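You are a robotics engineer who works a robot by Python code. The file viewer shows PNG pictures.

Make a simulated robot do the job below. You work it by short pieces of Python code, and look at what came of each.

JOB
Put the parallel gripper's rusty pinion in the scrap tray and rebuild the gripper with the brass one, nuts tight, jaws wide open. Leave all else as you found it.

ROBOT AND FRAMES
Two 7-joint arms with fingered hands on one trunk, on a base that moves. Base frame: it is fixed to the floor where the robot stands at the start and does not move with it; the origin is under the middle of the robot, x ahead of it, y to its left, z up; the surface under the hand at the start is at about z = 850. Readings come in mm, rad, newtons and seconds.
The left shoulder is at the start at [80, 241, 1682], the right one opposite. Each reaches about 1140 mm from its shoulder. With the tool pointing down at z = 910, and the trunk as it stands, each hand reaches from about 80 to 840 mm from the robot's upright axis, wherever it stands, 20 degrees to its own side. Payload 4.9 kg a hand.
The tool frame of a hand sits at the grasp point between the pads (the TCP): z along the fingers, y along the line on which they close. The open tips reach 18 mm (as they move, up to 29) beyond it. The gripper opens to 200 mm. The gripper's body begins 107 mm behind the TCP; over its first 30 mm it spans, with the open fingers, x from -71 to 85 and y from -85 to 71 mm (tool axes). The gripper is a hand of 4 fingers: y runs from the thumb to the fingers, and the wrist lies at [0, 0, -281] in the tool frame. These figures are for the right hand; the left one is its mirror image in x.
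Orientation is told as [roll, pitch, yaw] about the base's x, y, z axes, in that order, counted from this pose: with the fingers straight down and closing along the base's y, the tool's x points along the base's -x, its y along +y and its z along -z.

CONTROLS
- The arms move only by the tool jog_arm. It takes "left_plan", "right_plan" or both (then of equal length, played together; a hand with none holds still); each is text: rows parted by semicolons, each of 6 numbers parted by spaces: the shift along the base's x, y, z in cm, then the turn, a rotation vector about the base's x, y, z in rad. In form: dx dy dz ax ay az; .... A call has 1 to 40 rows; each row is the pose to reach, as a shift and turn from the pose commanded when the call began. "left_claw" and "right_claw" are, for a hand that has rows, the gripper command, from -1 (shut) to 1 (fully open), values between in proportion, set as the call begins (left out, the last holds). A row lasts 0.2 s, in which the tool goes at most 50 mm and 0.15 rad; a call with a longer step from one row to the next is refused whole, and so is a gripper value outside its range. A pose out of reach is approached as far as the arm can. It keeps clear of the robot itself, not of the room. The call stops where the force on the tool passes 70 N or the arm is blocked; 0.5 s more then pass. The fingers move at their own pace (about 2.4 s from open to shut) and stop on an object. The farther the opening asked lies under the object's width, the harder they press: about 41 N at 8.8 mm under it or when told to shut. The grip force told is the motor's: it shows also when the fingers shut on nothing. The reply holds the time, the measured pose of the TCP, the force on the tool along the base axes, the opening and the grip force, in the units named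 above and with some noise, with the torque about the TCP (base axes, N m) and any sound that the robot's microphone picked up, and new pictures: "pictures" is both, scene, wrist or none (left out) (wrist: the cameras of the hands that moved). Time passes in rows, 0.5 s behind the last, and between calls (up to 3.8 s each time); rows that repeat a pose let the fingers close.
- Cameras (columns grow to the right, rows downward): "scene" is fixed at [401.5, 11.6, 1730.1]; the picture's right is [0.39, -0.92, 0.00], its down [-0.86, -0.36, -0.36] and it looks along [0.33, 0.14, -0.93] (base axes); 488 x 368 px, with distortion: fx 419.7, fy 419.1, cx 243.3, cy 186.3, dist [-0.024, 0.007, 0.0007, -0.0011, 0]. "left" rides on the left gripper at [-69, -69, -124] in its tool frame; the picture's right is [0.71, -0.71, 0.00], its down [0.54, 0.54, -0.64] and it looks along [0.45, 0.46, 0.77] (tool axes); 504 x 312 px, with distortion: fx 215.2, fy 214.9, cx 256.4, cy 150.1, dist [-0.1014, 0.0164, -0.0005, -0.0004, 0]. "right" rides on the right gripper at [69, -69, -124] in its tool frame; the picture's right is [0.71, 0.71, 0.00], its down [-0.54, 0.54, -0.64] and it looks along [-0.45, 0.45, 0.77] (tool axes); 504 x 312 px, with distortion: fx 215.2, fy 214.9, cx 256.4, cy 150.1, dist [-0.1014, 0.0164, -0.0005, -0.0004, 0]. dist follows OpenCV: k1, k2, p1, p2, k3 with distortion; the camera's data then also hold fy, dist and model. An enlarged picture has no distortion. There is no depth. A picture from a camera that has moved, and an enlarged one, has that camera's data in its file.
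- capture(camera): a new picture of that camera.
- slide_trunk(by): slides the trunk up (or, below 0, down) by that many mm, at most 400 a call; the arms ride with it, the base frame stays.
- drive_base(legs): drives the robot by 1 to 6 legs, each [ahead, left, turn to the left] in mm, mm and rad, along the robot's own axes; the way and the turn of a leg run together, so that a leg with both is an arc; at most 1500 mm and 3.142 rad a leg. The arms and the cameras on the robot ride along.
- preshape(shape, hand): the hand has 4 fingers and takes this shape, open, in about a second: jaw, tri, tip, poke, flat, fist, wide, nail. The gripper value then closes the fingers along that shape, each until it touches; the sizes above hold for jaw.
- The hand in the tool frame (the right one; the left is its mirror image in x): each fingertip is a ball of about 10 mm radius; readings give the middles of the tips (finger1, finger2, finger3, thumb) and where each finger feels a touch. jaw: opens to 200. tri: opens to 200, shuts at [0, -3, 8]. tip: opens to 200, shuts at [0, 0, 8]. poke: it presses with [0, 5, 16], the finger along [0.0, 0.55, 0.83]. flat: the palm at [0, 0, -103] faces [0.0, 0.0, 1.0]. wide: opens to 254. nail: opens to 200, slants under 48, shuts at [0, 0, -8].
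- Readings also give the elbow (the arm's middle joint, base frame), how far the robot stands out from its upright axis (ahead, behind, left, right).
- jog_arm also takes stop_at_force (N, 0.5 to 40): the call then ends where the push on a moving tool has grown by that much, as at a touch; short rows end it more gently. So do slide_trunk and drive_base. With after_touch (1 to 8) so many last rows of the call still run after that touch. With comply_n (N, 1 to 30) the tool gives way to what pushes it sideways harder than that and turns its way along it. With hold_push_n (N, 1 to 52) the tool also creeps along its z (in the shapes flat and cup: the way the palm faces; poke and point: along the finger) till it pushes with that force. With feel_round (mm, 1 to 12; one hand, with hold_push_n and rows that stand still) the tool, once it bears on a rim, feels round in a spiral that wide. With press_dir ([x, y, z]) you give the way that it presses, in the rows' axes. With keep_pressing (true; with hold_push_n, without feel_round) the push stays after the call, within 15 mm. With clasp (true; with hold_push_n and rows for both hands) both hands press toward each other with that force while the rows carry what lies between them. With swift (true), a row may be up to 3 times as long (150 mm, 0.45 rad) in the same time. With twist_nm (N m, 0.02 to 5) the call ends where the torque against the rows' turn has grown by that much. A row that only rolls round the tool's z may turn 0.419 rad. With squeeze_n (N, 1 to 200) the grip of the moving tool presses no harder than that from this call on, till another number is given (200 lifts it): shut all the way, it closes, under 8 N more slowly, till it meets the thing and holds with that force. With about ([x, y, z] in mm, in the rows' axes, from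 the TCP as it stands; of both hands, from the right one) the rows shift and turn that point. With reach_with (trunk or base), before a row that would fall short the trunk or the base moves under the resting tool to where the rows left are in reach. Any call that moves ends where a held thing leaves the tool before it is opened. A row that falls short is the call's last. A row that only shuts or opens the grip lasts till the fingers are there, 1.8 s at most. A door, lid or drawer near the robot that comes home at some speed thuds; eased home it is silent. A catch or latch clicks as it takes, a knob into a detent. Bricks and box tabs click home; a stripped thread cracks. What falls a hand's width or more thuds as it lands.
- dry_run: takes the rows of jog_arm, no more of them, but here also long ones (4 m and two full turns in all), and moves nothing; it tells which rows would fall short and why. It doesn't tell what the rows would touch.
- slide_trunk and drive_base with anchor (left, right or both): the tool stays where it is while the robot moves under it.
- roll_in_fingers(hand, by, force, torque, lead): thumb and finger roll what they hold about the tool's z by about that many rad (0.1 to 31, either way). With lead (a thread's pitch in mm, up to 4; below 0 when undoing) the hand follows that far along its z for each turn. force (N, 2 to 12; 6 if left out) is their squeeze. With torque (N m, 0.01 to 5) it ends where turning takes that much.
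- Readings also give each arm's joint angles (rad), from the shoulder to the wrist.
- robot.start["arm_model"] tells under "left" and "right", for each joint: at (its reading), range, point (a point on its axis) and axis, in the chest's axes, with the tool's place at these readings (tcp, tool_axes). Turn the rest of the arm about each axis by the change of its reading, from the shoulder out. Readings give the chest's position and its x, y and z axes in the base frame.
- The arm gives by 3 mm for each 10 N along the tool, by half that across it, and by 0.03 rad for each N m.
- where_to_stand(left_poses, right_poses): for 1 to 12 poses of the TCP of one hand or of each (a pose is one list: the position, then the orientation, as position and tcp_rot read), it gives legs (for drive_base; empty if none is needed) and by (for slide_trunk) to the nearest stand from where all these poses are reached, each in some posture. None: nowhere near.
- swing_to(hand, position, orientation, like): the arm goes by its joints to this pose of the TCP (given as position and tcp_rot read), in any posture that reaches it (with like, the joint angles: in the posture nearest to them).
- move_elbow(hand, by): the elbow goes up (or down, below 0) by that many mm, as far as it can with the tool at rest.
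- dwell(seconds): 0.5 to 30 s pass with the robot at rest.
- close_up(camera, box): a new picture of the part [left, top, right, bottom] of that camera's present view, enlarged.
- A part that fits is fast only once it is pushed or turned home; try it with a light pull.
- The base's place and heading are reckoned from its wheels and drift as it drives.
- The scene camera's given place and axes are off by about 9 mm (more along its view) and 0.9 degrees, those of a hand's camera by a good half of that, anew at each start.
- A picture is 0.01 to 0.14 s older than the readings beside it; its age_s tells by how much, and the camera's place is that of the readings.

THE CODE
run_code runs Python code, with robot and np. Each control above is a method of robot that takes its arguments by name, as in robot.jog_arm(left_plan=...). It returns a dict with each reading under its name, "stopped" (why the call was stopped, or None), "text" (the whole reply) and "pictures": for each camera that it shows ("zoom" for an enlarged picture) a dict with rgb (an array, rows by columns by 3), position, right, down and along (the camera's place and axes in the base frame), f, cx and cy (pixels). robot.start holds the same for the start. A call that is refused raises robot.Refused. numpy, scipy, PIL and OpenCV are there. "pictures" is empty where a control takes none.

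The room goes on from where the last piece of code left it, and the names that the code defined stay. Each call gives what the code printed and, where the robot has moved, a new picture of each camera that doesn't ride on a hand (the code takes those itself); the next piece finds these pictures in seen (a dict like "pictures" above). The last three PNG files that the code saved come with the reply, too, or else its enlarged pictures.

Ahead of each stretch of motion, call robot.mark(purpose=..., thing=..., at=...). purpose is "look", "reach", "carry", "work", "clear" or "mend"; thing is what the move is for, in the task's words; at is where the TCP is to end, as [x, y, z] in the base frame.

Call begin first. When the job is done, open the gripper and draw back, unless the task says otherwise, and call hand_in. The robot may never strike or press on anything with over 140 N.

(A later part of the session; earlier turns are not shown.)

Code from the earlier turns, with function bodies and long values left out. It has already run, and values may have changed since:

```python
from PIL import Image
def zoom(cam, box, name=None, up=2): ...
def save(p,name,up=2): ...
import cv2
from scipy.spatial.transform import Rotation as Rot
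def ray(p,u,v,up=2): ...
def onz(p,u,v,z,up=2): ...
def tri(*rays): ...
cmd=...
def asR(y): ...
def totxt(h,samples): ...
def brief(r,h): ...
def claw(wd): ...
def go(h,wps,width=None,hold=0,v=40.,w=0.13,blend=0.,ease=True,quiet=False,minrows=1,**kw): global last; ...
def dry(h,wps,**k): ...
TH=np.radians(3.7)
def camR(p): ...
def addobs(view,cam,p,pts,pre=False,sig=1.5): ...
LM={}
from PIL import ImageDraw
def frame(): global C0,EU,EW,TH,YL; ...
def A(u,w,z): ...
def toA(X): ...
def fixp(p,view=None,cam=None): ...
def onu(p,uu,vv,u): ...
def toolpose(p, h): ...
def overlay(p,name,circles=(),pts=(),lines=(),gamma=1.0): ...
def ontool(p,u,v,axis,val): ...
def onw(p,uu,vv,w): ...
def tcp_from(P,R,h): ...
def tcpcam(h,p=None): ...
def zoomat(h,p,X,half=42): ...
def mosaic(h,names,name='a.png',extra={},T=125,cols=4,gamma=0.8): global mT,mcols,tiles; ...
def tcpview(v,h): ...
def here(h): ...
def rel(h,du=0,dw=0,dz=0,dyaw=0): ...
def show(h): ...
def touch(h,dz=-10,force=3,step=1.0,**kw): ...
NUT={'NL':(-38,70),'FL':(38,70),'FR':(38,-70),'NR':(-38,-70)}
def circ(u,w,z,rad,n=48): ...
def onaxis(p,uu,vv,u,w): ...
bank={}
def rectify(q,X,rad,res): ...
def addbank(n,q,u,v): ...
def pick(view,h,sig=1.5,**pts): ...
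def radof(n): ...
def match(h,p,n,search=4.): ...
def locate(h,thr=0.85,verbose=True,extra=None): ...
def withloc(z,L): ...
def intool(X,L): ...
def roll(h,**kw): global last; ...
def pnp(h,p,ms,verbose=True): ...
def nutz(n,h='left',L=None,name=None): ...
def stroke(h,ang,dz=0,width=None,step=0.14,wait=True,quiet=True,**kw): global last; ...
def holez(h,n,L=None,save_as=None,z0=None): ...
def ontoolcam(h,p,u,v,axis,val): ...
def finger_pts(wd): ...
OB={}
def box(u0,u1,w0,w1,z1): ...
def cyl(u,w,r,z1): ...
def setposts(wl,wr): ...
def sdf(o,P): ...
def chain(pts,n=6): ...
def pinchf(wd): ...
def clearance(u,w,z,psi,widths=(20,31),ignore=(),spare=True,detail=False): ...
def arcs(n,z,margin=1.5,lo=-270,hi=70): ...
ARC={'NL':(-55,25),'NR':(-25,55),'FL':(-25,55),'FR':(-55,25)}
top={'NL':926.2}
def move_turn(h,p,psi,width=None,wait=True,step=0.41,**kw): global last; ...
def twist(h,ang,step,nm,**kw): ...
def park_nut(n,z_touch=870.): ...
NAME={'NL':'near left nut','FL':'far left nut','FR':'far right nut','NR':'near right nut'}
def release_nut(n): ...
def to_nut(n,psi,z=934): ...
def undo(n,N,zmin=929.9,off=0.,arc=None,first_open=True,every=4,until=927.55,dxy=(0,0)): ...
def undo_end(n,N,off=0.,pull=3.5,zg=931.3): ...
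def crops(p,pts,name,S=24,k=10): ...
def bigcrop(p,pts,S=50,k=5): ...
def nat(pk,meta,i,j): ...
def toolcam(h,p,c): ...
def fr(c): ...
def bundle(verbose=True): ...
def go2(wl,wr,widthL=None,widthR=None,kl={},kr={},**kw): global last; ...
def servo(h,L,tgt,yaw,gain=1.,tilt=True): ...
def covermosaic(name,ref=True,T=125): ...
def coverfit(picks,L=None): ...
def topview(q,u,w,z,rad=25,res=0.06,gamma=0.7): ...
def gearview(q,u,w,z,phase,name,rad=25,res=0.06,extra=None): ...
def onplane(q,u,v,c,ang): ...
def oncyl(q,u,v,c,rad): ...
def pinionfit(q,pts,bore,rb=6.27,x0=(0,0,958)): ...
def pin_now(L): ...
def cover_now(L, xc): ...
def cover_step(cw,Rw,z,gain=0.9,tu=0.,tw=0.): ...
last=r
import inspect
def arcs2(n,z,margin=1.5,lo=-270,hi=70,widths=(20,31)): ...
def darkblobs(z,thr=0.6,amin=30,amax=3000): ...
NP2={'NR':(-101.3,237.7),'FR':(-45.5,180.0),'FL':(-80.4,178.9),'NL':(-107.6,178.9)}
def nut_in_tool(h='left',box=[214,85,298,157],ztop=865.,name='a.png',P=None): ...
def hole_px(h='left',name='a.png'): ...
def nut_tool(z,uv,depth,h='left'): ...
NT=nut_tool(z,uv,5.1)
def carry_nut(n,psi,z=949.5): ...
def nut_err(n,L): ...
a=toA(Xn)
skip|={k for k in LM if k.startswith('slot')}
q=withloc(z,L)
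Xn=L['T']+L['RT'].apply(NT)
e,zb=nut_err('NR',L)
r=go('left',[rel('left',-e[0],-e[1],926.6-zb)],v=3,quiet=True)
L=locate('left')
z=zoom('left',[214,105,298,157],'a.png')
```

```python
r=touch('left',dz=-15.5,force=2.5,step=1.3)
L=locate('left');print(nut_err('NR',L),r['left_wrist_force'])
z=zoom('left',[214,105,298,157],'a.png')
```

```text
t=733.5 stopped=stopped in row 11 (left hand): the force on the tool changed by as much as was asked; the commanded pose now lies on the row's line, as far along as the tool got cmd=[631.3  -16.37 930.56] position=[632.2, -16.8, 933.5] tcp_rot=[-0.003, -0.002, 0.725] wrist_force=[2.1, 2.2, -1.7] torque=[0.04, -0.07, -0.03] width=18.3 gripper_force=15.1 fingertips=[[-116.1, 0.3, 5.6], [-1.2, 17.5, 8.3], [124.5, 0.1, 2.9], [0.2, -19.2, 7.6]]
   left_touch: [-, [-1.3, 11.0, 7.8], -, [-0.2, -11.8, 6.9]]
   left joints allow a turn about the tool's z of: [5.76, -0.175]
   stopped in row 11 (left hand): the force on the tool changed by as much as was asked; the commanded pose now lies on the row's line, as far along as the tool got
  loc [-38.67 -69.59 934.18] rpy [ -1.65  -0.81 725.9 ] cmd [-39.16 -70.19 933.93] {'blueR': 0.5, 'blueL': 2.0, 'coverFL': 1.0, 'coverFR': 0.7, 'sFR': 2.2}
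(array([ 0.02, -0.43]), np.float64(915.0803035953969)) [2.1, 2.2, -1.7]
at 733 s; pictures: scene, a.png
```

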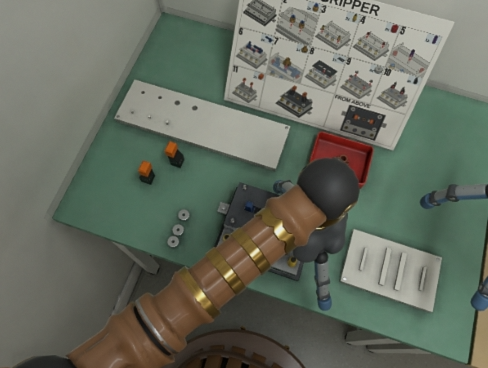

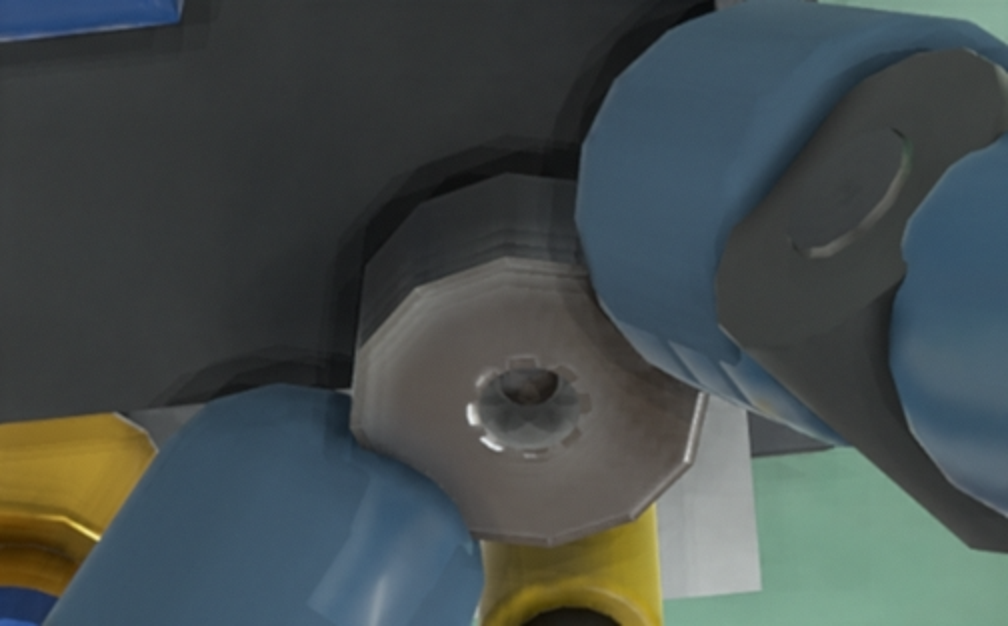

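```python
def ztop(n,z,L,uv,up=2):
    o,d=ray(withloc(z,L),*uv,up=up);X,e=tri((o,d),(A(*NUT[n],900),np.array([0,0,1.])));return round(float(X[2]),2),e
print(ztop('NR',z,L,(530,407)))
robot.mark(purpose='work', thing=NAME['NR'], at=list(A(*NUT['NR'],930)))
off=cmd['left']['p']-L['T']
pc=A(*NUT['NR'],932.0)+off*[1,1,0];print(toA(pc))
# the nut sits 1 mm off the pinch centre; end the stroke with that offset turned along
pe=pc-Rot.from_euler('z',TH+np.radians(-25)).apply(NT)*[1,1,0]*0.6
r=move_turn('left',pe,np.radians(-25),wait=False,step=0.2,twist_nm=0.15);brief(r,'left')
L=locate('left');z,uv=hole_px();print(uv, uv and ztop('NR',z,L,uv,1))
```

```text
(928.1, [0.05, 0.05])
[-38.49 -70.6  932.  ]
t=735.0 stopped=None cmd=[632.21 -16.14 932.  ] position=[633.1, -16.7, 933.4] tcp_rot=[0.0, -0.008, -0.371] wrist_force=[1.7, -0.3, 1.5] torque=[-0.02, -0.06, 0.02] width=18.3 gripper_force=15.0 fingertips=[[-116.1, 0.3, 5.6], [-1.2, 17.5, 8.3], [124.5, 0.1, 2.9], [0.3, -18.9, 7.4]]
   left_touch: [-, [-0.9, 11.1, 8.0], -, [0.2, -11.9, 7.7]]
   left joints allow a turn about the tool's z of: [4.712, -1.222]
  loc [-37.94 -69.42 933.64] rpy [   0.55   -4.56 -370.82] cmd [-38.24 -70.02 932.  ] {'blueR': 0.1, 'blueL': 0.6, 'stepNL': 0.9, 'coverFL': 1.1, 'coverFR': 0.5, 'tabR': 0.7}
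(263.1589515958571, 206.12449799196787) (927.94, [0.03, 0.03])
at 735 s; pictures: scene, a.png
```

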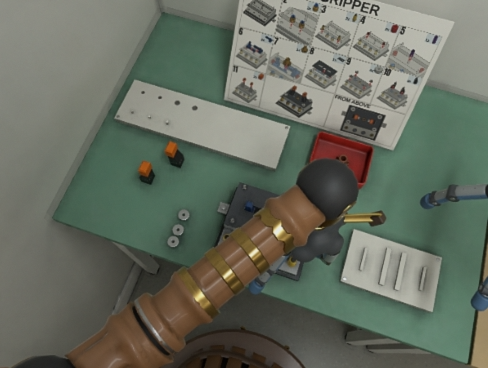

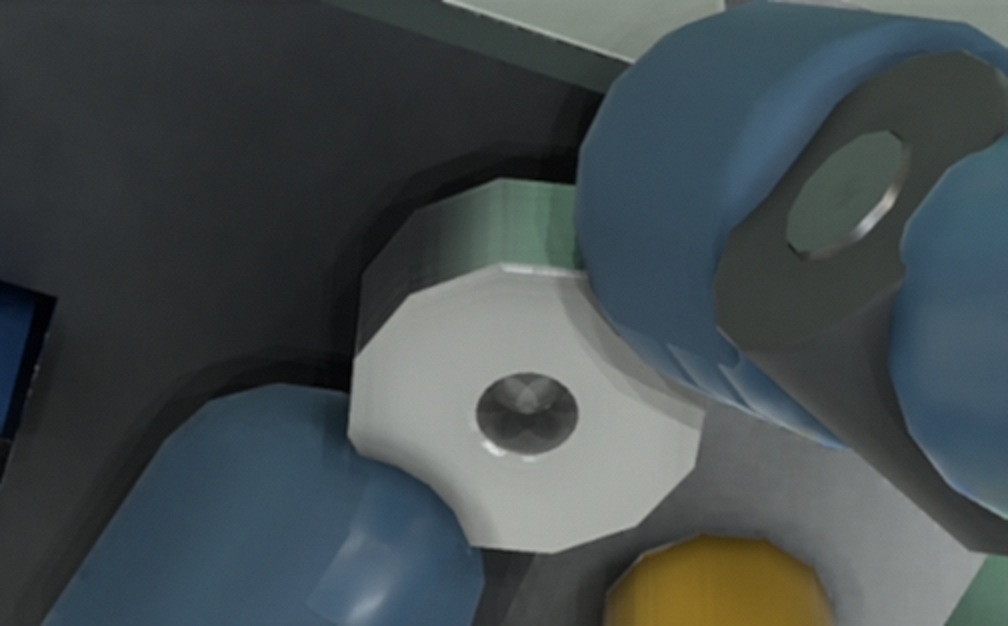

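```python
def do_up(n,N,pc,zmin=930.0,off=0.,arc=None,every=3,until=924.5,eff=0.95):
    h='left';a0,a1=np.radians(arc or ARC[n]);miss=0
    for i in range(N):
        if top[n]-(a1-a0)/(2*np.pi)<until-0.2: return 'near end'
        p=pc.copy();p[2]=max(zmin,top[n]+3.8)+off
        r=move_turn(h,p,a1,width=31)
        if r['stopped']: return 'stop'
        r=move_turn(h,p,a0,width=0)
        if r['stopped']: return 'stop'
        exp=top[n]-(a1-a0)/(2*np.pi)*eff
        hz,L=holez(h,n,save_as='a.png',z0=exp)
        heard=[l for l in r['text'].split('\n') if 'heard' in l]
        if i%every==0 or heard or hz is None: print(i,r['t'],'F',r['left_wrist_force'],'M',r['left_torque'],'w',r['left_width'],'hole',hz and (float(hz[0]),hz[1]),'exp %.2f'%exp,'tcp',toA(L['T']),heard)
        if np.linalg.norm(r['left_wrist_force'])>6 or abs(r['left_torque'][2])>0.09: top[n]=exp;return 'force'
        if hz is None:
            top[n]=exp;miss+=1
            if miss>5: return 'nohole'
            continue
        top[n]=0.6*exp+0.4*hz[0]
    return 'ok'
top['NR']=927.94
print(ARC)
print(do_up('NR',5,pc,every=1),top)
```

```text
{'NL': (-55, 25), 'NR': (-25, 42), 'FL': (10, 56), 'FR': (-56, -10)}
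0 739.1 F [1.7, 2.0, 0.2] M [0.01, -0.03, 0.02] w 18.8 hole (927.93, 0.01) exp 927.76 tcp [-37.98 -69.6  931.81] []
1 743.4 F [0.9, 2.5, 0.3] M [0.03, -0.03, 0.02] w 20.4 hole (927.61, 0.0) exp 927.65 tcp [-38.18 -70.18 931.29] []
2 747.3 F [-1.8, 1.1, 0.1] M [-0.04, 0.01, 0.04] w 20.3 hole (927.53, 0.03) exp 927.46 tcp [-38.13 -70.08 931.25] []
3 751.2 F [-0.5, 2.1, 0.1] M [0.01, 0.01, 0.01] w 18.3 hole (927.39, 0.01) exp 927.31 tcp [-38.62 -69.99 931.52] []
4 755.5 F [-0.4, 1.3, 0.0] M [-0.01, 0.01, 0.03] w 20.7 hole (927.13, 0.03) exp 927.17 tcp [-38.46 -70.17 931.07] []
ok {'NL': np.float64(929.26), 'FL': np.float64(930.66), 'FR': np.float64(932.43), 'NR': np.float64(927.1513438666666)}
at 756 s; pictures: scene, a.png
```

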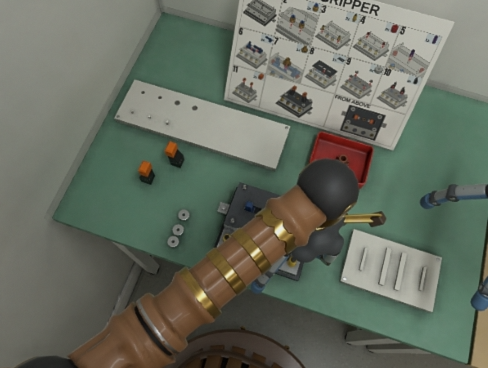

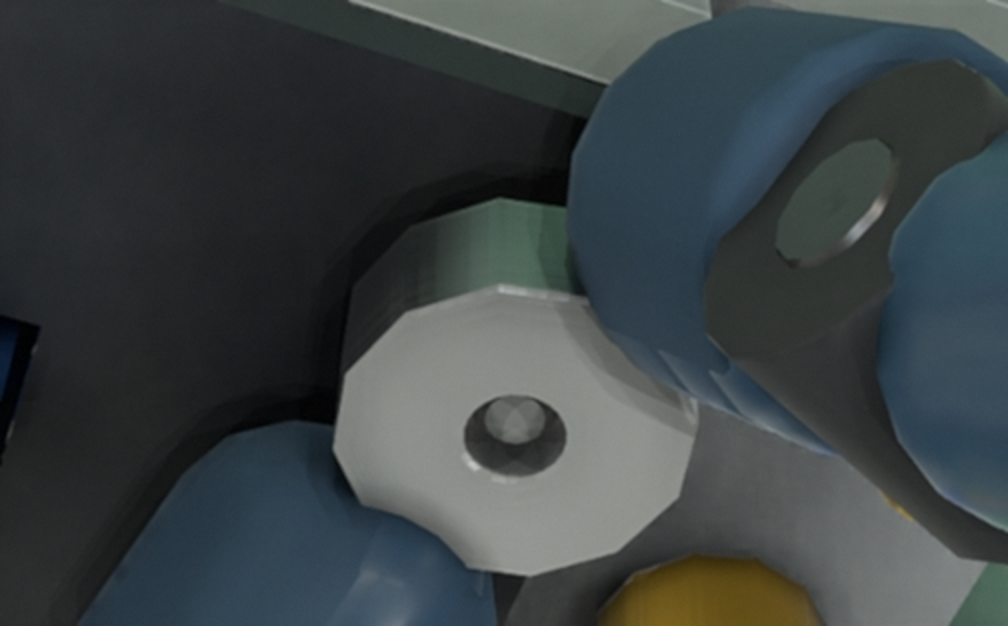

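```python
pc=pc+0.3*EU+0.3*EW
print(do_up('NR',13,pc,every=2,eff=0.9),top['NR'])
```

```text
0 759.6 F [1.7, 0.7, -0.5] M [0.04, -0.02, 0.02] w 17.6 hole (926.85, 0.04) exp 926.98 tcp [-37.35 -69.66 930.8 ] []
2 767.7 F [-0.8, -2.4, -0.7] M [-0.04, 0.03, 0.0] w 18.7 hole (926.59, 0.01) exp 926.59 tcp [-38.01 -70.19 930.41] []
4 776.6 F [-1.7, 0.9, 0.8] M [-0.01, 0.04, -0.02] w 20.7 hole (926.15, 0.02) exp 926.24 tcp [-37.85 -69.71 931.72] []
6 785.1 F [-0.9, 1.2, -0.3] M [0.01, 0.0, 0.02] w 20.2 hole (925.91, 0.02) exp 925.84 tcp [-37.68 -70.12 930.89] []
8 793.3 F [-0.1, 0.5, -0.4] M [0.01, -0.01, 0.04] w 19.7 hole (925.44, 0.02) exp 925.52 tcp [-37.12 -70.21 931.  ] []
10 801.7 F [-1.3, -0.9, 0.5] M [-0.01, 0.0, 0.02] w 19.1 hole (925.15, 0.0) exp 925.18 tcp [-37.66 -70.31 930.95] []
12 811.1 F [-0.4, -0.9, -0.2] M [0.0, 0.04, 0.01] w 19.9 hole (924.78, 0.05) exp 924.74 tcp [-37.61 -70.06 929.55] []
ok 924.7543481921577
at 811 s; pictures: scene, a.png
```

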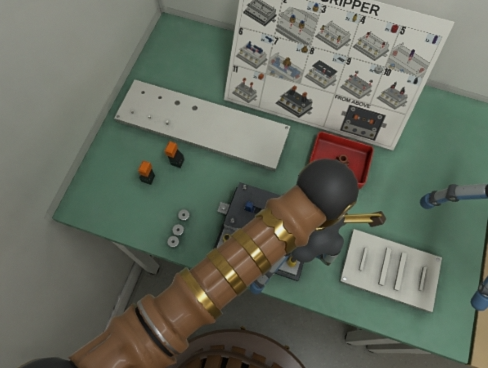

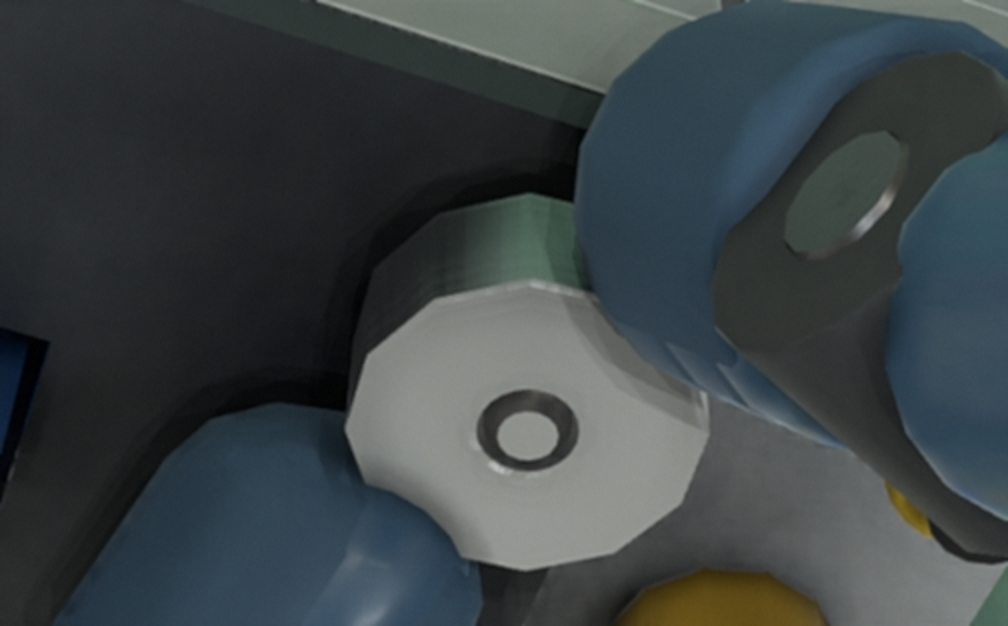

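```python
def psi_now(h='left'):
    P,R=tcpcam(h);return (R.as_euler('xyz')[2]+last[h+'_tcp_rot'][2])/2-TH
def do_seat(n,N,pc,z=930.2,arc=None,nm=0.1,step=0.17):
    h='left';a0,a1=np.radians(arc or ARC[n])
    for i in range(N):
        p=pc.copy();p[2]=z
        r=move_turn(h,p,a1,width=31)
        if r['stopped']: return 'stop'
        r=move_turn(h,p,a0,width=0,step=step,twist_nm=nm)
        if r['stopped']: cmd[h]['R']=Rot.from_euler('z',TH+psi_now())
        hz,L=holez(h,n,save_as='a.png',z0=top[n]-0.15)
        if hz: top[n]=hz[0]
        print(i,r['t'],'psi %.1f'%np.degrees(psi_now()),'F',r['left_wrist_force'],'M',r['left_torque'],'w',r['left_width'],'hole',hz and (float(hz[0]),hz[1]),'tcp',toA(L['T']),[l for l in r['text'].split('\n') if 'heard' in l])
        if r['stopped']: return 'torque'
        if abs(r['left_torque'][2])>0.08 or np.linalg.norm(r['left_wrist_force'])>6: return 'force'
    return 'ok'
print(do_seat('NR',5,pc))
```

```text
0 816.1 psi -25.2 F [-0.4, 0.4, -0.9] M [0.01, 0.03, 0.03] w 22.2 hole (924.64, 0.01) tcp [-37.75 -70.04 930.09] []
1 821.0 psi -25.1 F [-0.5, -2.6, -0.1] M [-0.07, 0.02, -0.01] w 20.7 hole (924.48, 0.02) tcp [-37.81 -70.04 930.27] []
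2 825.8 psi -24.9 F [2.5, 2.7, 0.5] M [0.0, 0.0, 0.01] w 21.3 hole (924.27, 0.0) tcp [-37.51 -69.83 930.25] []
3 830.4 psi -24.7 F [0.7, 0.7, -0.2] M [-0.01, -0.01, 0.13] w 20.8 hole (924.12, 0.06) tcp [-37.97 -69.74 930.14] []
force
at 830 s; pictures: scene, a.png
```

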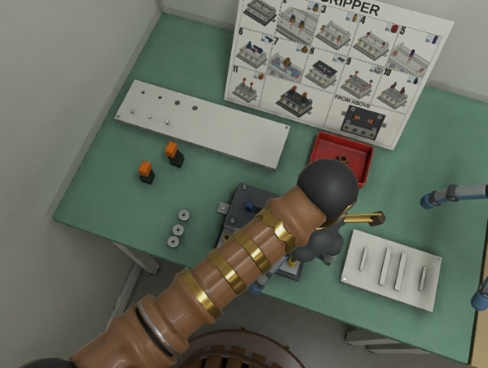

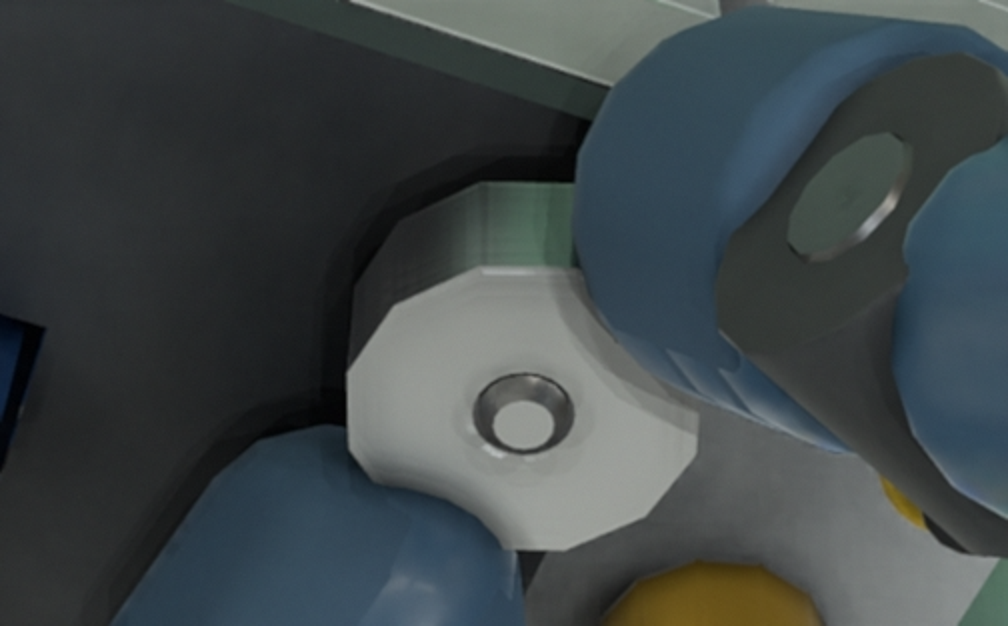

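```python
L=locate('left');z=zoom('left',[214,105,298,157]);q=withloc(z,L)
def vang(q,n,pts,zt=924.1):
    out=[]
    for u,v in pts:
        a=toA(onz(q,u,v,zt))[:2]-np.array(NUT[n]);out.append((round(float(np.degrees(np.arctan2(a[1],a[0]))%30),1),round(float(np.hypot(*a)),2)))
    return out
print(vang(q,'NR',[(482,268),(392,305),(347,372),(567,549),(652,515),(697,447)]))
zoom('scene',[220,0,340,115],'a.png');zoom('scene',[320,0,450,150],'b.png');None
```

```text
loc [-37.97 -69.74 930.14] rpy [  -2.      0.34 -366.13] cmd [-38.19 -70.3  930.2 ] {'blueR': 0.2, 'blueL': 0.4, 'stepNL': 1.4, 'coverFR': 0.7, 'tabR': 0.8}
[(3.9, 11.75), (5.0, 12.11), (4.2, 12.08), (4.4, 12.03), (5.4, 12.25), (6.5, 11.81)]
at 830 s; pictures: a.png, b.png
```

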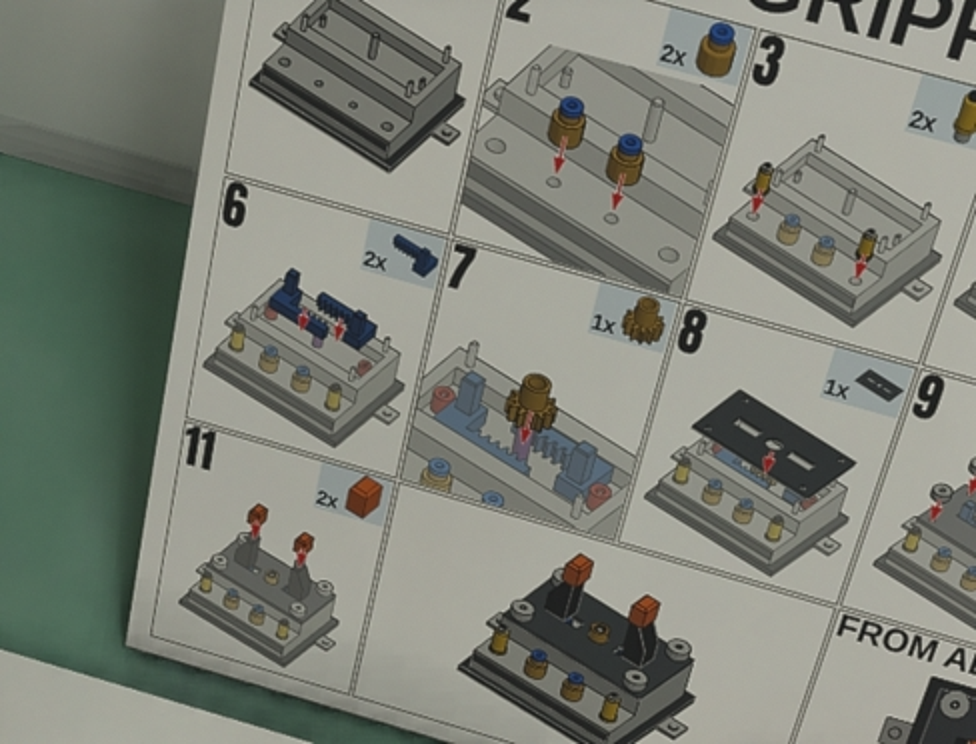

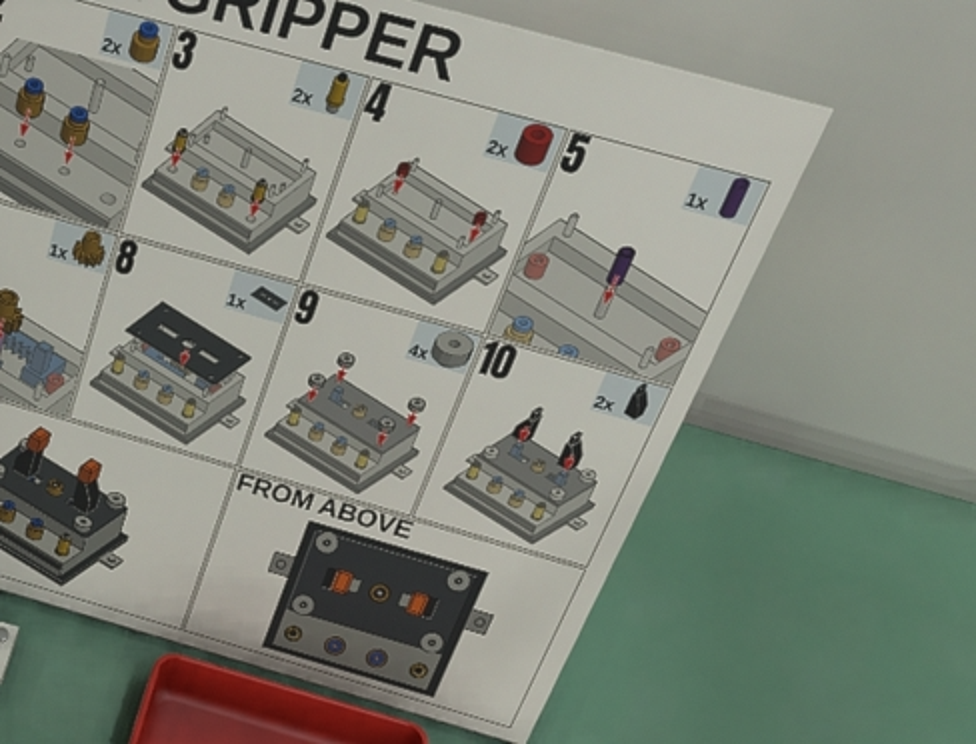

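```python
p=pc.copy();p[2]=930.2
r=move_turn('left',p,np.radians(19.5),width=31)
r=move_turn('left',p,np.radians(-20),width=0,step=0.05,twist_nm=0.22,squeeze_n=25);brief(r,'left')
if r['stopped']: cmd['left']['R']=Rot.from_euler('z',TH+psi_now())
print(np.degrees(psi_now()))
L=locate('left');z=zoom('left',[214,105,298,157],'a.png');q=withloc(z,L)
```

```text
t=837.9 stopped=stopped in row 14 (left hand): the torque grew by the amount asked; the commanded pose is now the measured one cmd=[632.27 -16.42 930.2 ] position=[631.9, -16.3, 929.4] tcp_rot=[0.004, -0.002, -0.19] wrist_force=[1.5, -0.4, 0.4] torque=[0.01, -0.04, 0.2] width=14.6 gripper_force=25.5 fingertips=[[-114.8, 0.2, 6.0], [0.6, 16.3, 8.5], [114.9, -0.2, 6.3], [0.6, -15.8, 6.9]]
   left_touch: [-, [-0.3, 10.7, 7.8], -, [1.1, -11.8, 7.3]]
   left joints allow a turn about the tool's z of: [4.887, -1.047]
   stopped in row 14 (left hand): the torque grew by the amount asked; the commanded pose is now the measured one
t=837.9 stopped=stopped in row 14 (left hand): the torque grew by the amount asked; the commanded pose is now the measured one cmd=[632.27 -16.42 930.2 ] position=[631.9, -16.3, 929.4] tcp_rot=[0.004, -0.002, -0.19] wrist_force=[1.5, -0.4, 0.4] torque=[0.01, -0.04, 0.2] width=14.6 gripper_force=25.5 fingertips=[[-114.8, 0.2, 6.0], [0.6, 16.3, 8.5], [114.9, -0.2, 6.3], [0.6, -15.8, 6.9]]
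   left_touch: [-, [-0.3, 10.7, 7.8], -, [1.1, -11.8, 7.3]]
   left joints allow a turn about the tool's z of: [4.887, -1.047]
   stopped in row 14 (left hand): the torque grew by the amount asked; the commanded pose is now the measured one
-14.677613736372699
  loc [-37.28 -70.37 930.5 ] rpy [   5.85   -2.33 -191.79] cmd [-38.19 -70.3  930.2 ] {'blueR': 0.3, 'h1': 0.3, 'blueL': 0.6, 'stepNL': 1.0, 'h4': 0.4, 'coverFR': 1.0, 'tabR': 1.7}
at 838 s; pictures: scene, a.png
```

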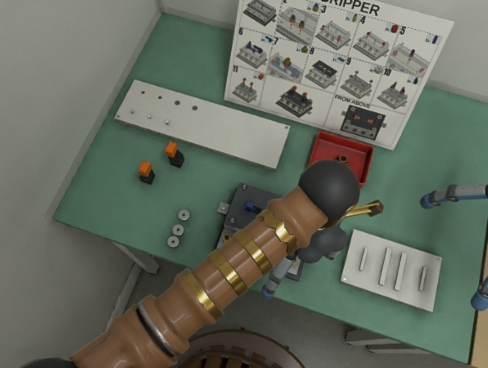

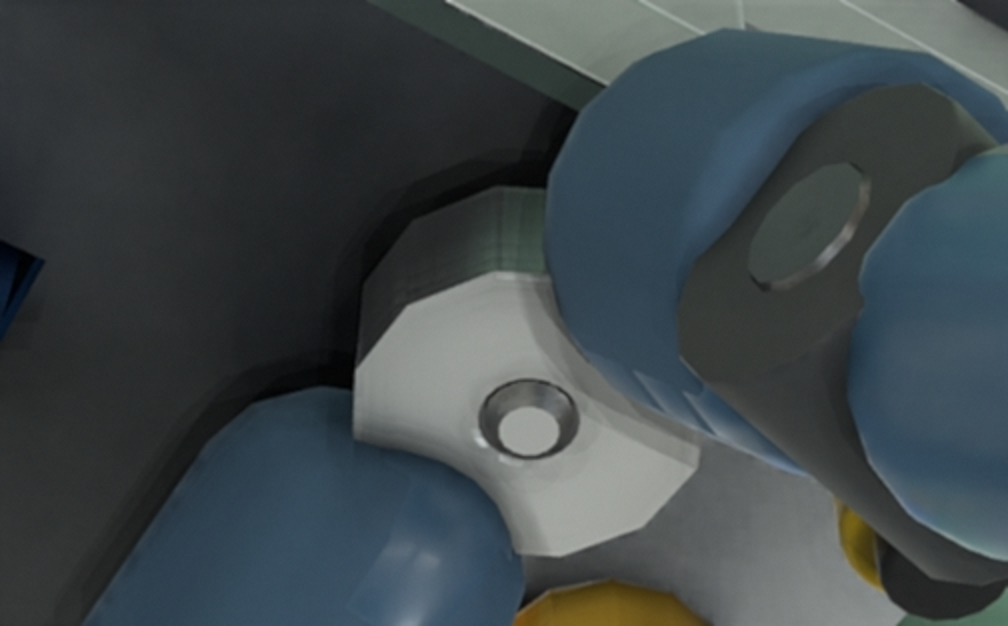

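```python
print(vang(q,'NR',[(496,271),(406,306),(355,371),(557,556),(645,527),(699,463)]))
print(ztop('NR',z,L,(529,419)))
# the nuts' angles as first found, from the earliest pictures of them
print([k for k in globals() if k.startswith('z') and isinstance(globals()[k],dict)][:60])
for n in ['nutNR','nutNL','nutFL','nutFR']:
    print(n,len(bank[n]))
ims=[]
for n in ['nutNR','nutNL','nutFL','nutFR']:
    d,qb,Xb=sorted(bank[n],key=lambda b:b[0][2])[0]
    t,ok=rectify(qb,Xb+np.array([0,0,-1.0])-d/d[2]*0+0,15,0.12)
    ims.append(t)
Image.fromarray(np.hstack(ims).astype(np.uint8)).save('b.png')
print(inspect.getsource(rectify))
```

```text
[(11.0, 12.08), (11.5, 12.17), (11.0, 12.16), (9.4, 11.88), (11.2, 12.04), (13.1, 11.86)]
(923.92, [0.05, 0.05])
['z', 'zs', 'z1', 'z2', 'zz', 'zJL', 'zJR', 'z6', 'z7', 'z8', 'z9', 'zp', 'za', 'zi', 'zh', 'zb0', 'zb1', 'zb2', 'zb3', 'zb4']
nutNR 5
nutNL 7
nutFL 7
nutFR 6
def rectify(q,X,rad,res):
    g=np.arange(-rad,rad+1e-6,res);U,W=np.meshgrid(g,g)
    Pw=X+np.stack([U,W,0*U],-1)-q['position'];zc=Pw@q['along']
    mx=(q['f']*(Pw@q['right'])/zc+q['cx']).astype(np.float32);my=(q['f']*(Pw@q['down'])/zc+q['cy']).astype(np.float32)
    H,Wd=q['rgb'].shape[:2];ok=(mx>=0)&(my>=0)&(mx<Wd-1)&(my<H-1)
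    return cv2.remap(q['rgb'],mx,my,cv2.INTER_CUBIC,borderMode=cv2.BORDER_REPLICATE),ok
at 838 s; pictures: b.png
```

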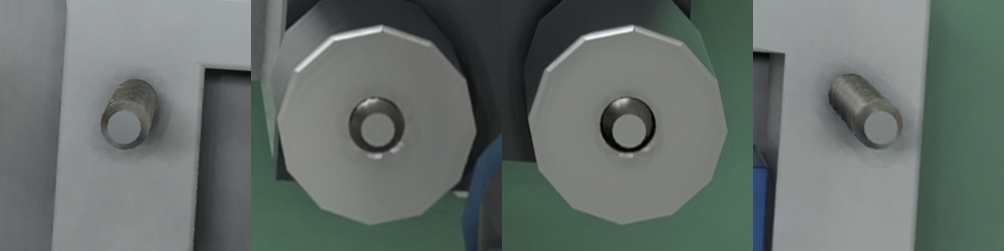

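```python
robot.mark(purpose='clear', thing=NAME['NR'], at=list(A(*NUT['NR'],972)))
r=go('left',[here('left')],width=31)
L=locate('left');z=zoom('left',[214,105,298,157],'a.png');q=withloc(z,L)
def nut_angle(q,n,zt=924.1,name=None):
    t,ok=rectify(q,A(*NUT[n],zt),15,0.06)
    if name: Image.fromarray(t).save(name)
    g=cv2.GaussianBlur(cv2.cvtColor(t,cv2.COLOR_RGB2GRAY).astype(np.float32),(0,0),1.2);c=(t.shape[0]-1)/2
    def score(a,cx,cy,R=12.):
        s=[]
        for k in range(12):
            th=np.radians(a+15+30*k);nrm=np.array([np.cos(th),np.sin(th)]);tg=np.array([-nrm[1],nrm[0]])
            ts=np.linspace(-2.6,2.6,14)[:,None];P=np.array([cx,cy])+nrm*R*np.cos(np.radians(15))+ts*tg
            f=lambda P: cv2.remap(g,(P[:,:1]/0.06+c).astype(np.float32),(P[:,1:]/0.06+c).astype(np.float32),cv2.INTER_LINEAR)
            s.append(np.sqrt(np.abs(f(P+0.2*nrm)-f(P-0.2*nrm))).mean())
        return np.sum(s)
    best=max((score(a,cx,cy),a,cx,cy) for a in np.arange(0,30,1.) for cx in (-.3,-.15,0,.15,.3) for cy in (-.3,-.15,0,.15,.3))
    return round((best[1]-np.degrees(TH))%30,1),best
print(nut_angle(q,'NR',name='b.png'))
```

```text
t=839.4 stopped=None cmd=[632.27 -16.42 930.2 ] position=[631.9, -15.7, 929.5] tcp_rot=[0.005, -0.003, -0.199] wrist_force=[0.5, -0.8, 0.3] torque=[0.03, 0.0, -0.02] width=31.8 gripper_force=0.1 fingertips=[[-144.2, 0.3, -12.6], [-0.5, 26.3, 8.1], [144.5, 0.3, -11.8], [0.7, -24.9, 7.6]]
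   left_mean force: [0.43, 0.11, -0.24]
   left joints allow a turn about the tool's z of: [4.887, -1.047]
  loc [-37.5  -69.7  930.42] rpy [   6.05   -2.49 -199.23] cmd [-38.19 -70.3  930.2 ] {'blueR': 0.4, 'yelL': 1.1, 'h1': 0.2, 'blueL': 0.6, 'stepNL': 1.1, 'h4': 0.5, 'yelR': 1.1, 'tabR': 1.3}
(np.float64(11.3), (np.float32(101.95009), np.float64(15.0), 0, 0.15))
at 839 s; pictures: scene, a.png, b.png
```

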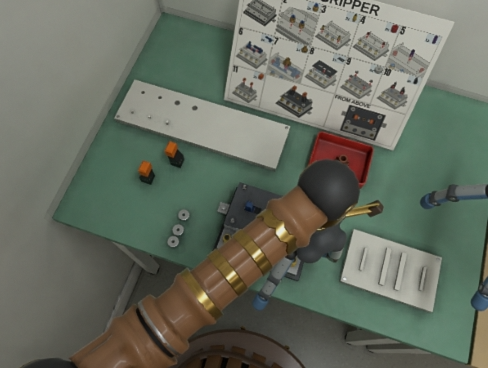

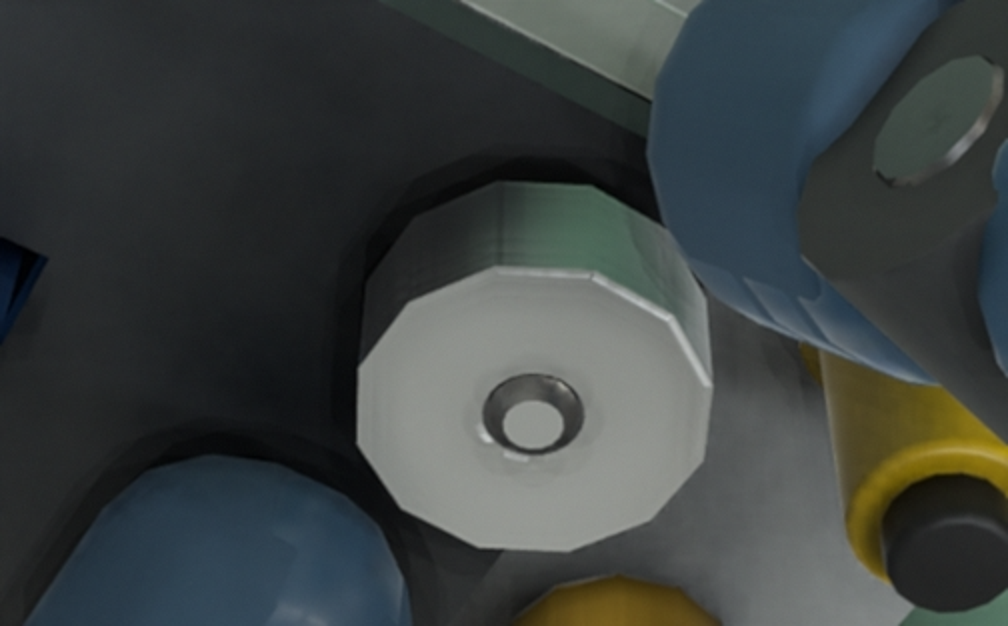

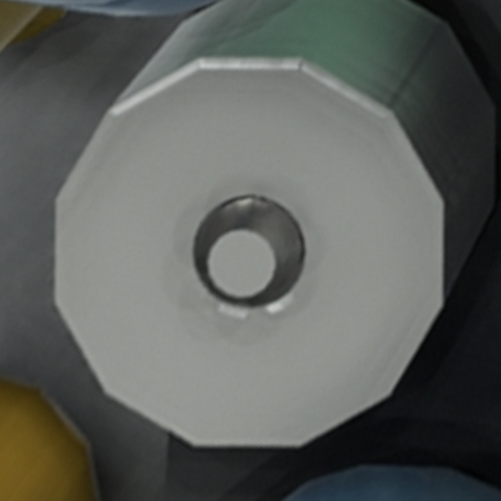

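```python
ims=[];info=[]
for n in ['nutNR','nutNL','nutFL','nutFR']:
    for i,(d,qb,Xb) in enumerate(bank[n]):
        X=Xb+d/d[2]*(924.1-Xb[2])
        t,ok=rectify(qb,X,5,0.07)
        tt=np.hypot(d[0],d[1])/abs(d[2])
        im=Image.fromarray(t);ImageDraw.Draw(im).text((2,2),f'{n}{i} {tt:.2f}',fill=(255,255,0));ims.append(np.array(im));info.append((n,i,tt,d))
X=onz(q,532,425,924.1);d=X-q['position'];t,ok=rectify(q,X,5,0.07);im=Image.fromarray(t);ImageDraw.Draw(im).text((2,2),'now %.2f'%(np.hypot(d[0],d[1])/abs(d[2])),fill=(255,255,0));ims.append(np.array(im))
while len(ims)%7: ims.append(ims[-1]*0)
Image.fromarray(np.vstack([np.hstack(ims[i:i+7]) for i in range(0,len(ims),7)])).save('a.png')
```

```text
at 839 s; pictures: a.png
```

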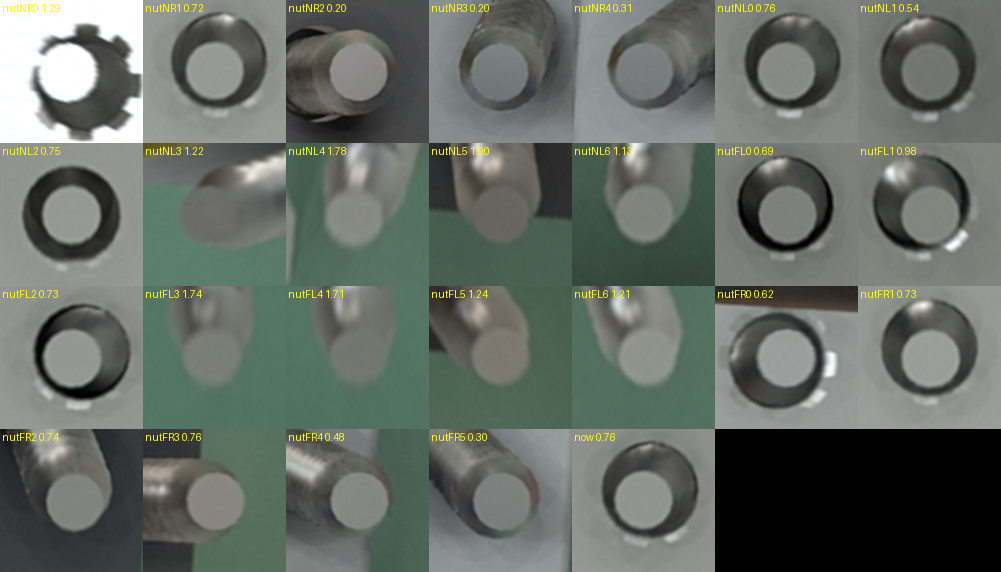

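```python
def protr(q,X):
    res=0.04;t,ok=rectify(q,X,5.5,res);g=cv2.GaussianBlur(cv2.cvtColor(t,cv2.COLOR_RGB2GRAY).astype(np.float32),(0,0),1.5);c=(t.shape[0]-1)/2
    th=np.linspace(0,2*np.pi,120,endpoint=False);E=np.c_[np.cos(th),np.sin(th)]
    f=lambda P: cv2.remap(g,(P[:,:1]/res+c).astype(np.float32),(P[:,1:]/res+c).astype(np.float32),cv2.INTER_LINEAR)
    def sc(x,sg):
        d=sg*(f(x[:2]+E*(x[2]+0.1))-f(x[:2]+E*(x[2]-0.1)));return -np.mean(np.sign(d)*np.sqrt(np.abs(d)+1e-3))
    from scipy.optimize import minimize
    def fit(R,sg):
        b=min((sc(np.array([cx,cy,R]),sg),cx,cy) for cx in np.arange(-1.4,1.41,.1) for cy in np.arange(-1.4,1.41,.1))
        return minimize(sc,[b[1],b[2],R],args=(sg,),method='Nelder-Mead',options=dict(initial_simplex=np.array([b[1],b[2],R])+np.r_[np.zeros((1,3)),np.eye(3)*.05])).x
    a=fit(3.35,1);b=fit(2.0,-1);d=X-q['position'];tv=d[:2]/abs(d[2]);o=b[:2]-a[:2]
    return round(float(o@tv/(tv@tv)),3),np.round([a[2],b[2]],2)
for n,i in [('nutNR',1),('nutNL',0),('nutNL',1),('nutFL',0),('nutFL',1),('nutFL',2),('nutFR',0),('nutFR',1)]:
    d,qb,Xb=bank[n][i];print(n,i,protr(qb,Xb+d/d[2]*(924.1-Xb[2])))
print('now',protr(q,A(*NUT['NR'],924.1)))
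for k in range(3):
    z=zoom('left',[214,105,298,157]);print(protr(withloc(z,L),A(*NUT['NR'],924.1)))
Image.fromarray(z['rgb']).save('a.png')
```

```text
nutNR 1 (1.15, array([3.36, 2.01]))
nutNL 0 (1.124, array([3.36, 2.01]))
nutNL 1 (1.213, array([3.39, 2.01]))
nutFL 0 (1.205, array([3.36, 2.02]))
nutFL 1 (1.045, array([3.37, 2.01]))
nutFL 2 (1.153, array([3.35, 2.03]))
nutFR 0 (1.154, array([3.37, 2.02]))
nutFR 1 (1.109, array([3.39, 2.02]))
now (1.158, array([3.38, 2.02]))
(1.152, array([3.37, 2.02]))
(1.155, array([3.38, 2.02]))
(1.151, array([3.38, 2.02]))
at 839 s; pictures: a.png
```

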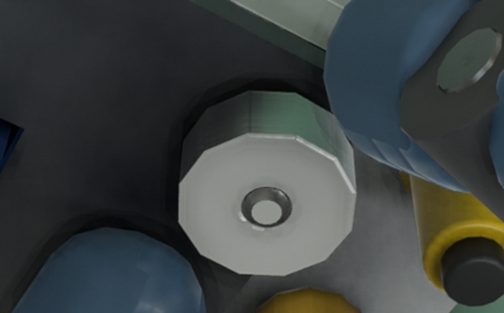

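```python
OB['nutNR']=cyl(*NUT['NR'],12,924.2);OB.pop('pNR')
def fetch(n,uw,psi=-8,z=870.4):
    robot.mark(purpose='reach', thing=NAME[n], at=list(A(*uw,z)))
    p,R=here('left');Y=TH+np.radians(psi)
    r=go('left',[(np.r_[p[:2],970],R),(A(*uw,970),Y),(A(*uw,z+12),Y),(A(*uw,z),Y)],width=34,blend=18,v=32)
    show('left');res=nut_in_tool(box=[214,105,298,157]);print(res);return res
for k in ['FL','FR','NL']: OB['p'+k]=cyl(*NP2[k],12,865)
print([ (ps,clearance(-80.6,178.3,870.2,np.radians(ps),widths=(18,34),ignore=('pFL',),detail=True)) for ps in (-17,-8,0)])
res=fetch('FL',(-80.8,177.8),psi=-4)
```

```text
[(-17, (np.float64(4.8162195206351335), 'pNL')), (-8, (np.float64(7.677219632216225), 'pNL')), (0, (np.float64(9.321904708584452), 'pNL'))]
t=842.7 stopped=None cmd=[573.55 228.37 870.4 ] position=[573.2, 229.6, 871.1] tcp_rot=[0.007, -0.003, -0.012] wrist_force=[0.3, 0.1, 0.4] torque=[0.02, 0.01, 0.02] width=34.6 gripper_force=0.0 fingertips=[[-146.0, 0.3, -12.6], [-0.3, 26.6, 7.7], [140.2, -0.6, -8.5], [-0.5, -27.1, 8.8]]
   left joints allow a turn about the tool's z of: [5.585, -1.745]
  tcp(cam) in A [-80.82 177.73 869.79] rpy [  6.25  -0.69 -12.06]  reading in A [-81.07 179.05 871.1 ] cmd in A [-80.8 177.8 870.4]
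[(array([528., 423.]), array([-80.85, 177.3 , 865.  ]), array([-0.02, -0.43, -4.79])), (array([ 83., 135.]), array([-46.38, 178.33, 865.  ]), array([34.45,  0.6 , -4.79]))]
at 843 s; pictures: scene, a.png
```

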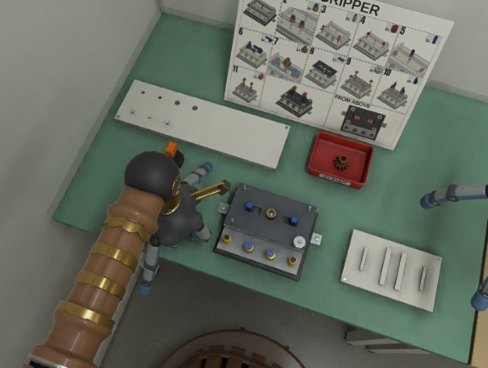

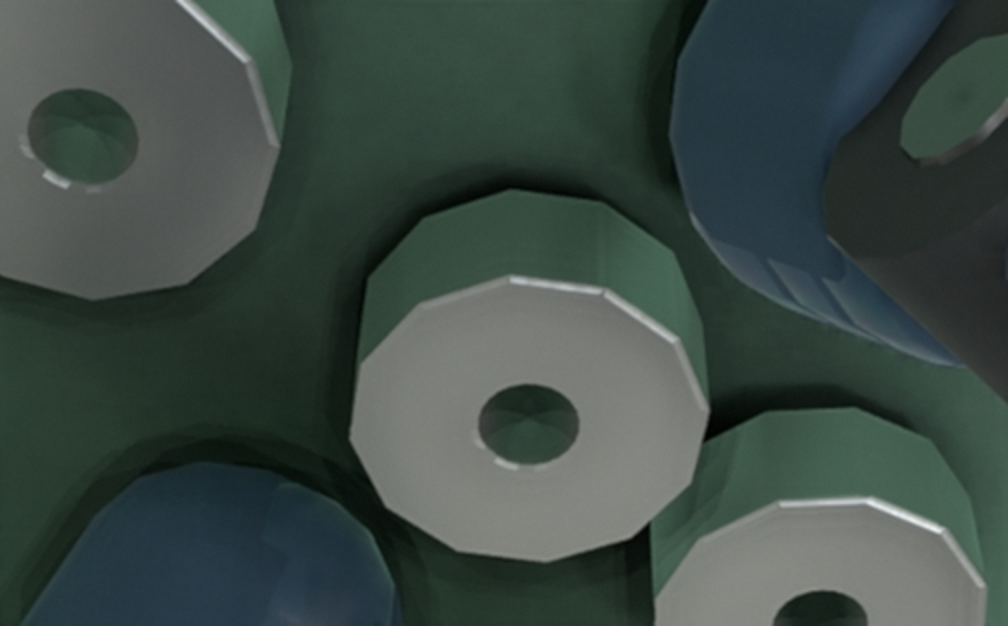

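```python
NP2['FR']=(-46.4,178.4)
r=go('left',[here('left')],width=0,squeeze_n=15)
z,uv=hole_px();T0,_=tcpcam('left',z);NT=nut_tool(z,uv,5.0);print(uv,NT,T0[2])
OB.pop('pFL')
r=carry_nut('FL',55,z=948.0)
z,uv=hole_px();print(uv)
L=locate('left');print(nut_err('FL',L))
p=robot.capture(camera='left')['pictures']['left'];save(p,'b.png')
```

```text
t=844.2 stopped=None cmd=[573.55 228.37 870.4 ] position=[573.6, 229.5, 870.9] tcp_rot=[0.007, -0.003, -0.012] wrist_force=[0.0, 0.7, 0.1] torque=[0.02, 0.02, 0.03] width=21.2 gripper_force=15.0 fingertips=[[-133.3, 0.2, -3.1], [0.8, 19.5, 6.3], [133.0, -0.3, -2.1], [0.1, -18.0, 6.9]]
   left_mean force: [-0.07, -0.1, 0.33]
   left_touch: [-, [2.1, 11.7, 6.9], -, [-0.4, -11.1, 7.3]]
   left joints allow a turn about the tool's z of: [5.585, -1.745]
(267.96326222796813, 219.67388493859085) [-1.45  0.23 -5.  ] 869.6137930873364
t=847.5 stopped=None cmd=[700.09 129.68 948.  ] position=[699.8, 129.8, 948.8] tcp_rot=[0.008, -0.002, 1.016] wrist_force=[-0.4, 0.1, 0.4] torque=[-0.02, 0.02, 0.0] width=21.2 gripper_force=15.1 fingertips=[[-127.3, -0.1, 2.9], [-0.7, 19.2, 7.2], [116.0, 0.7, 7.0], [0.1, -18.0, 6.9]]
   left_touch: [-, [1.2, 11.3, 6.8], -, [-1.1, -10.9, 7.0]]
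   left joints allow a turn about the tool's z of: [5.585, -0.175]
(268.1174884112937, 217.6194690265487)
  loc [ 39.57  71.53 948.64] rpy [   7.88   -1.62 1014.6 ] cmd [ 39.02  71.05 948.  ] {'blueR': 0.1, 'blueL': 0.3, 'bNR': 0.2}
(array([0.43, 0.6 ]), np.float64(929.641903800686))
at 848 s; pictures: scene, a.png, b.png
```

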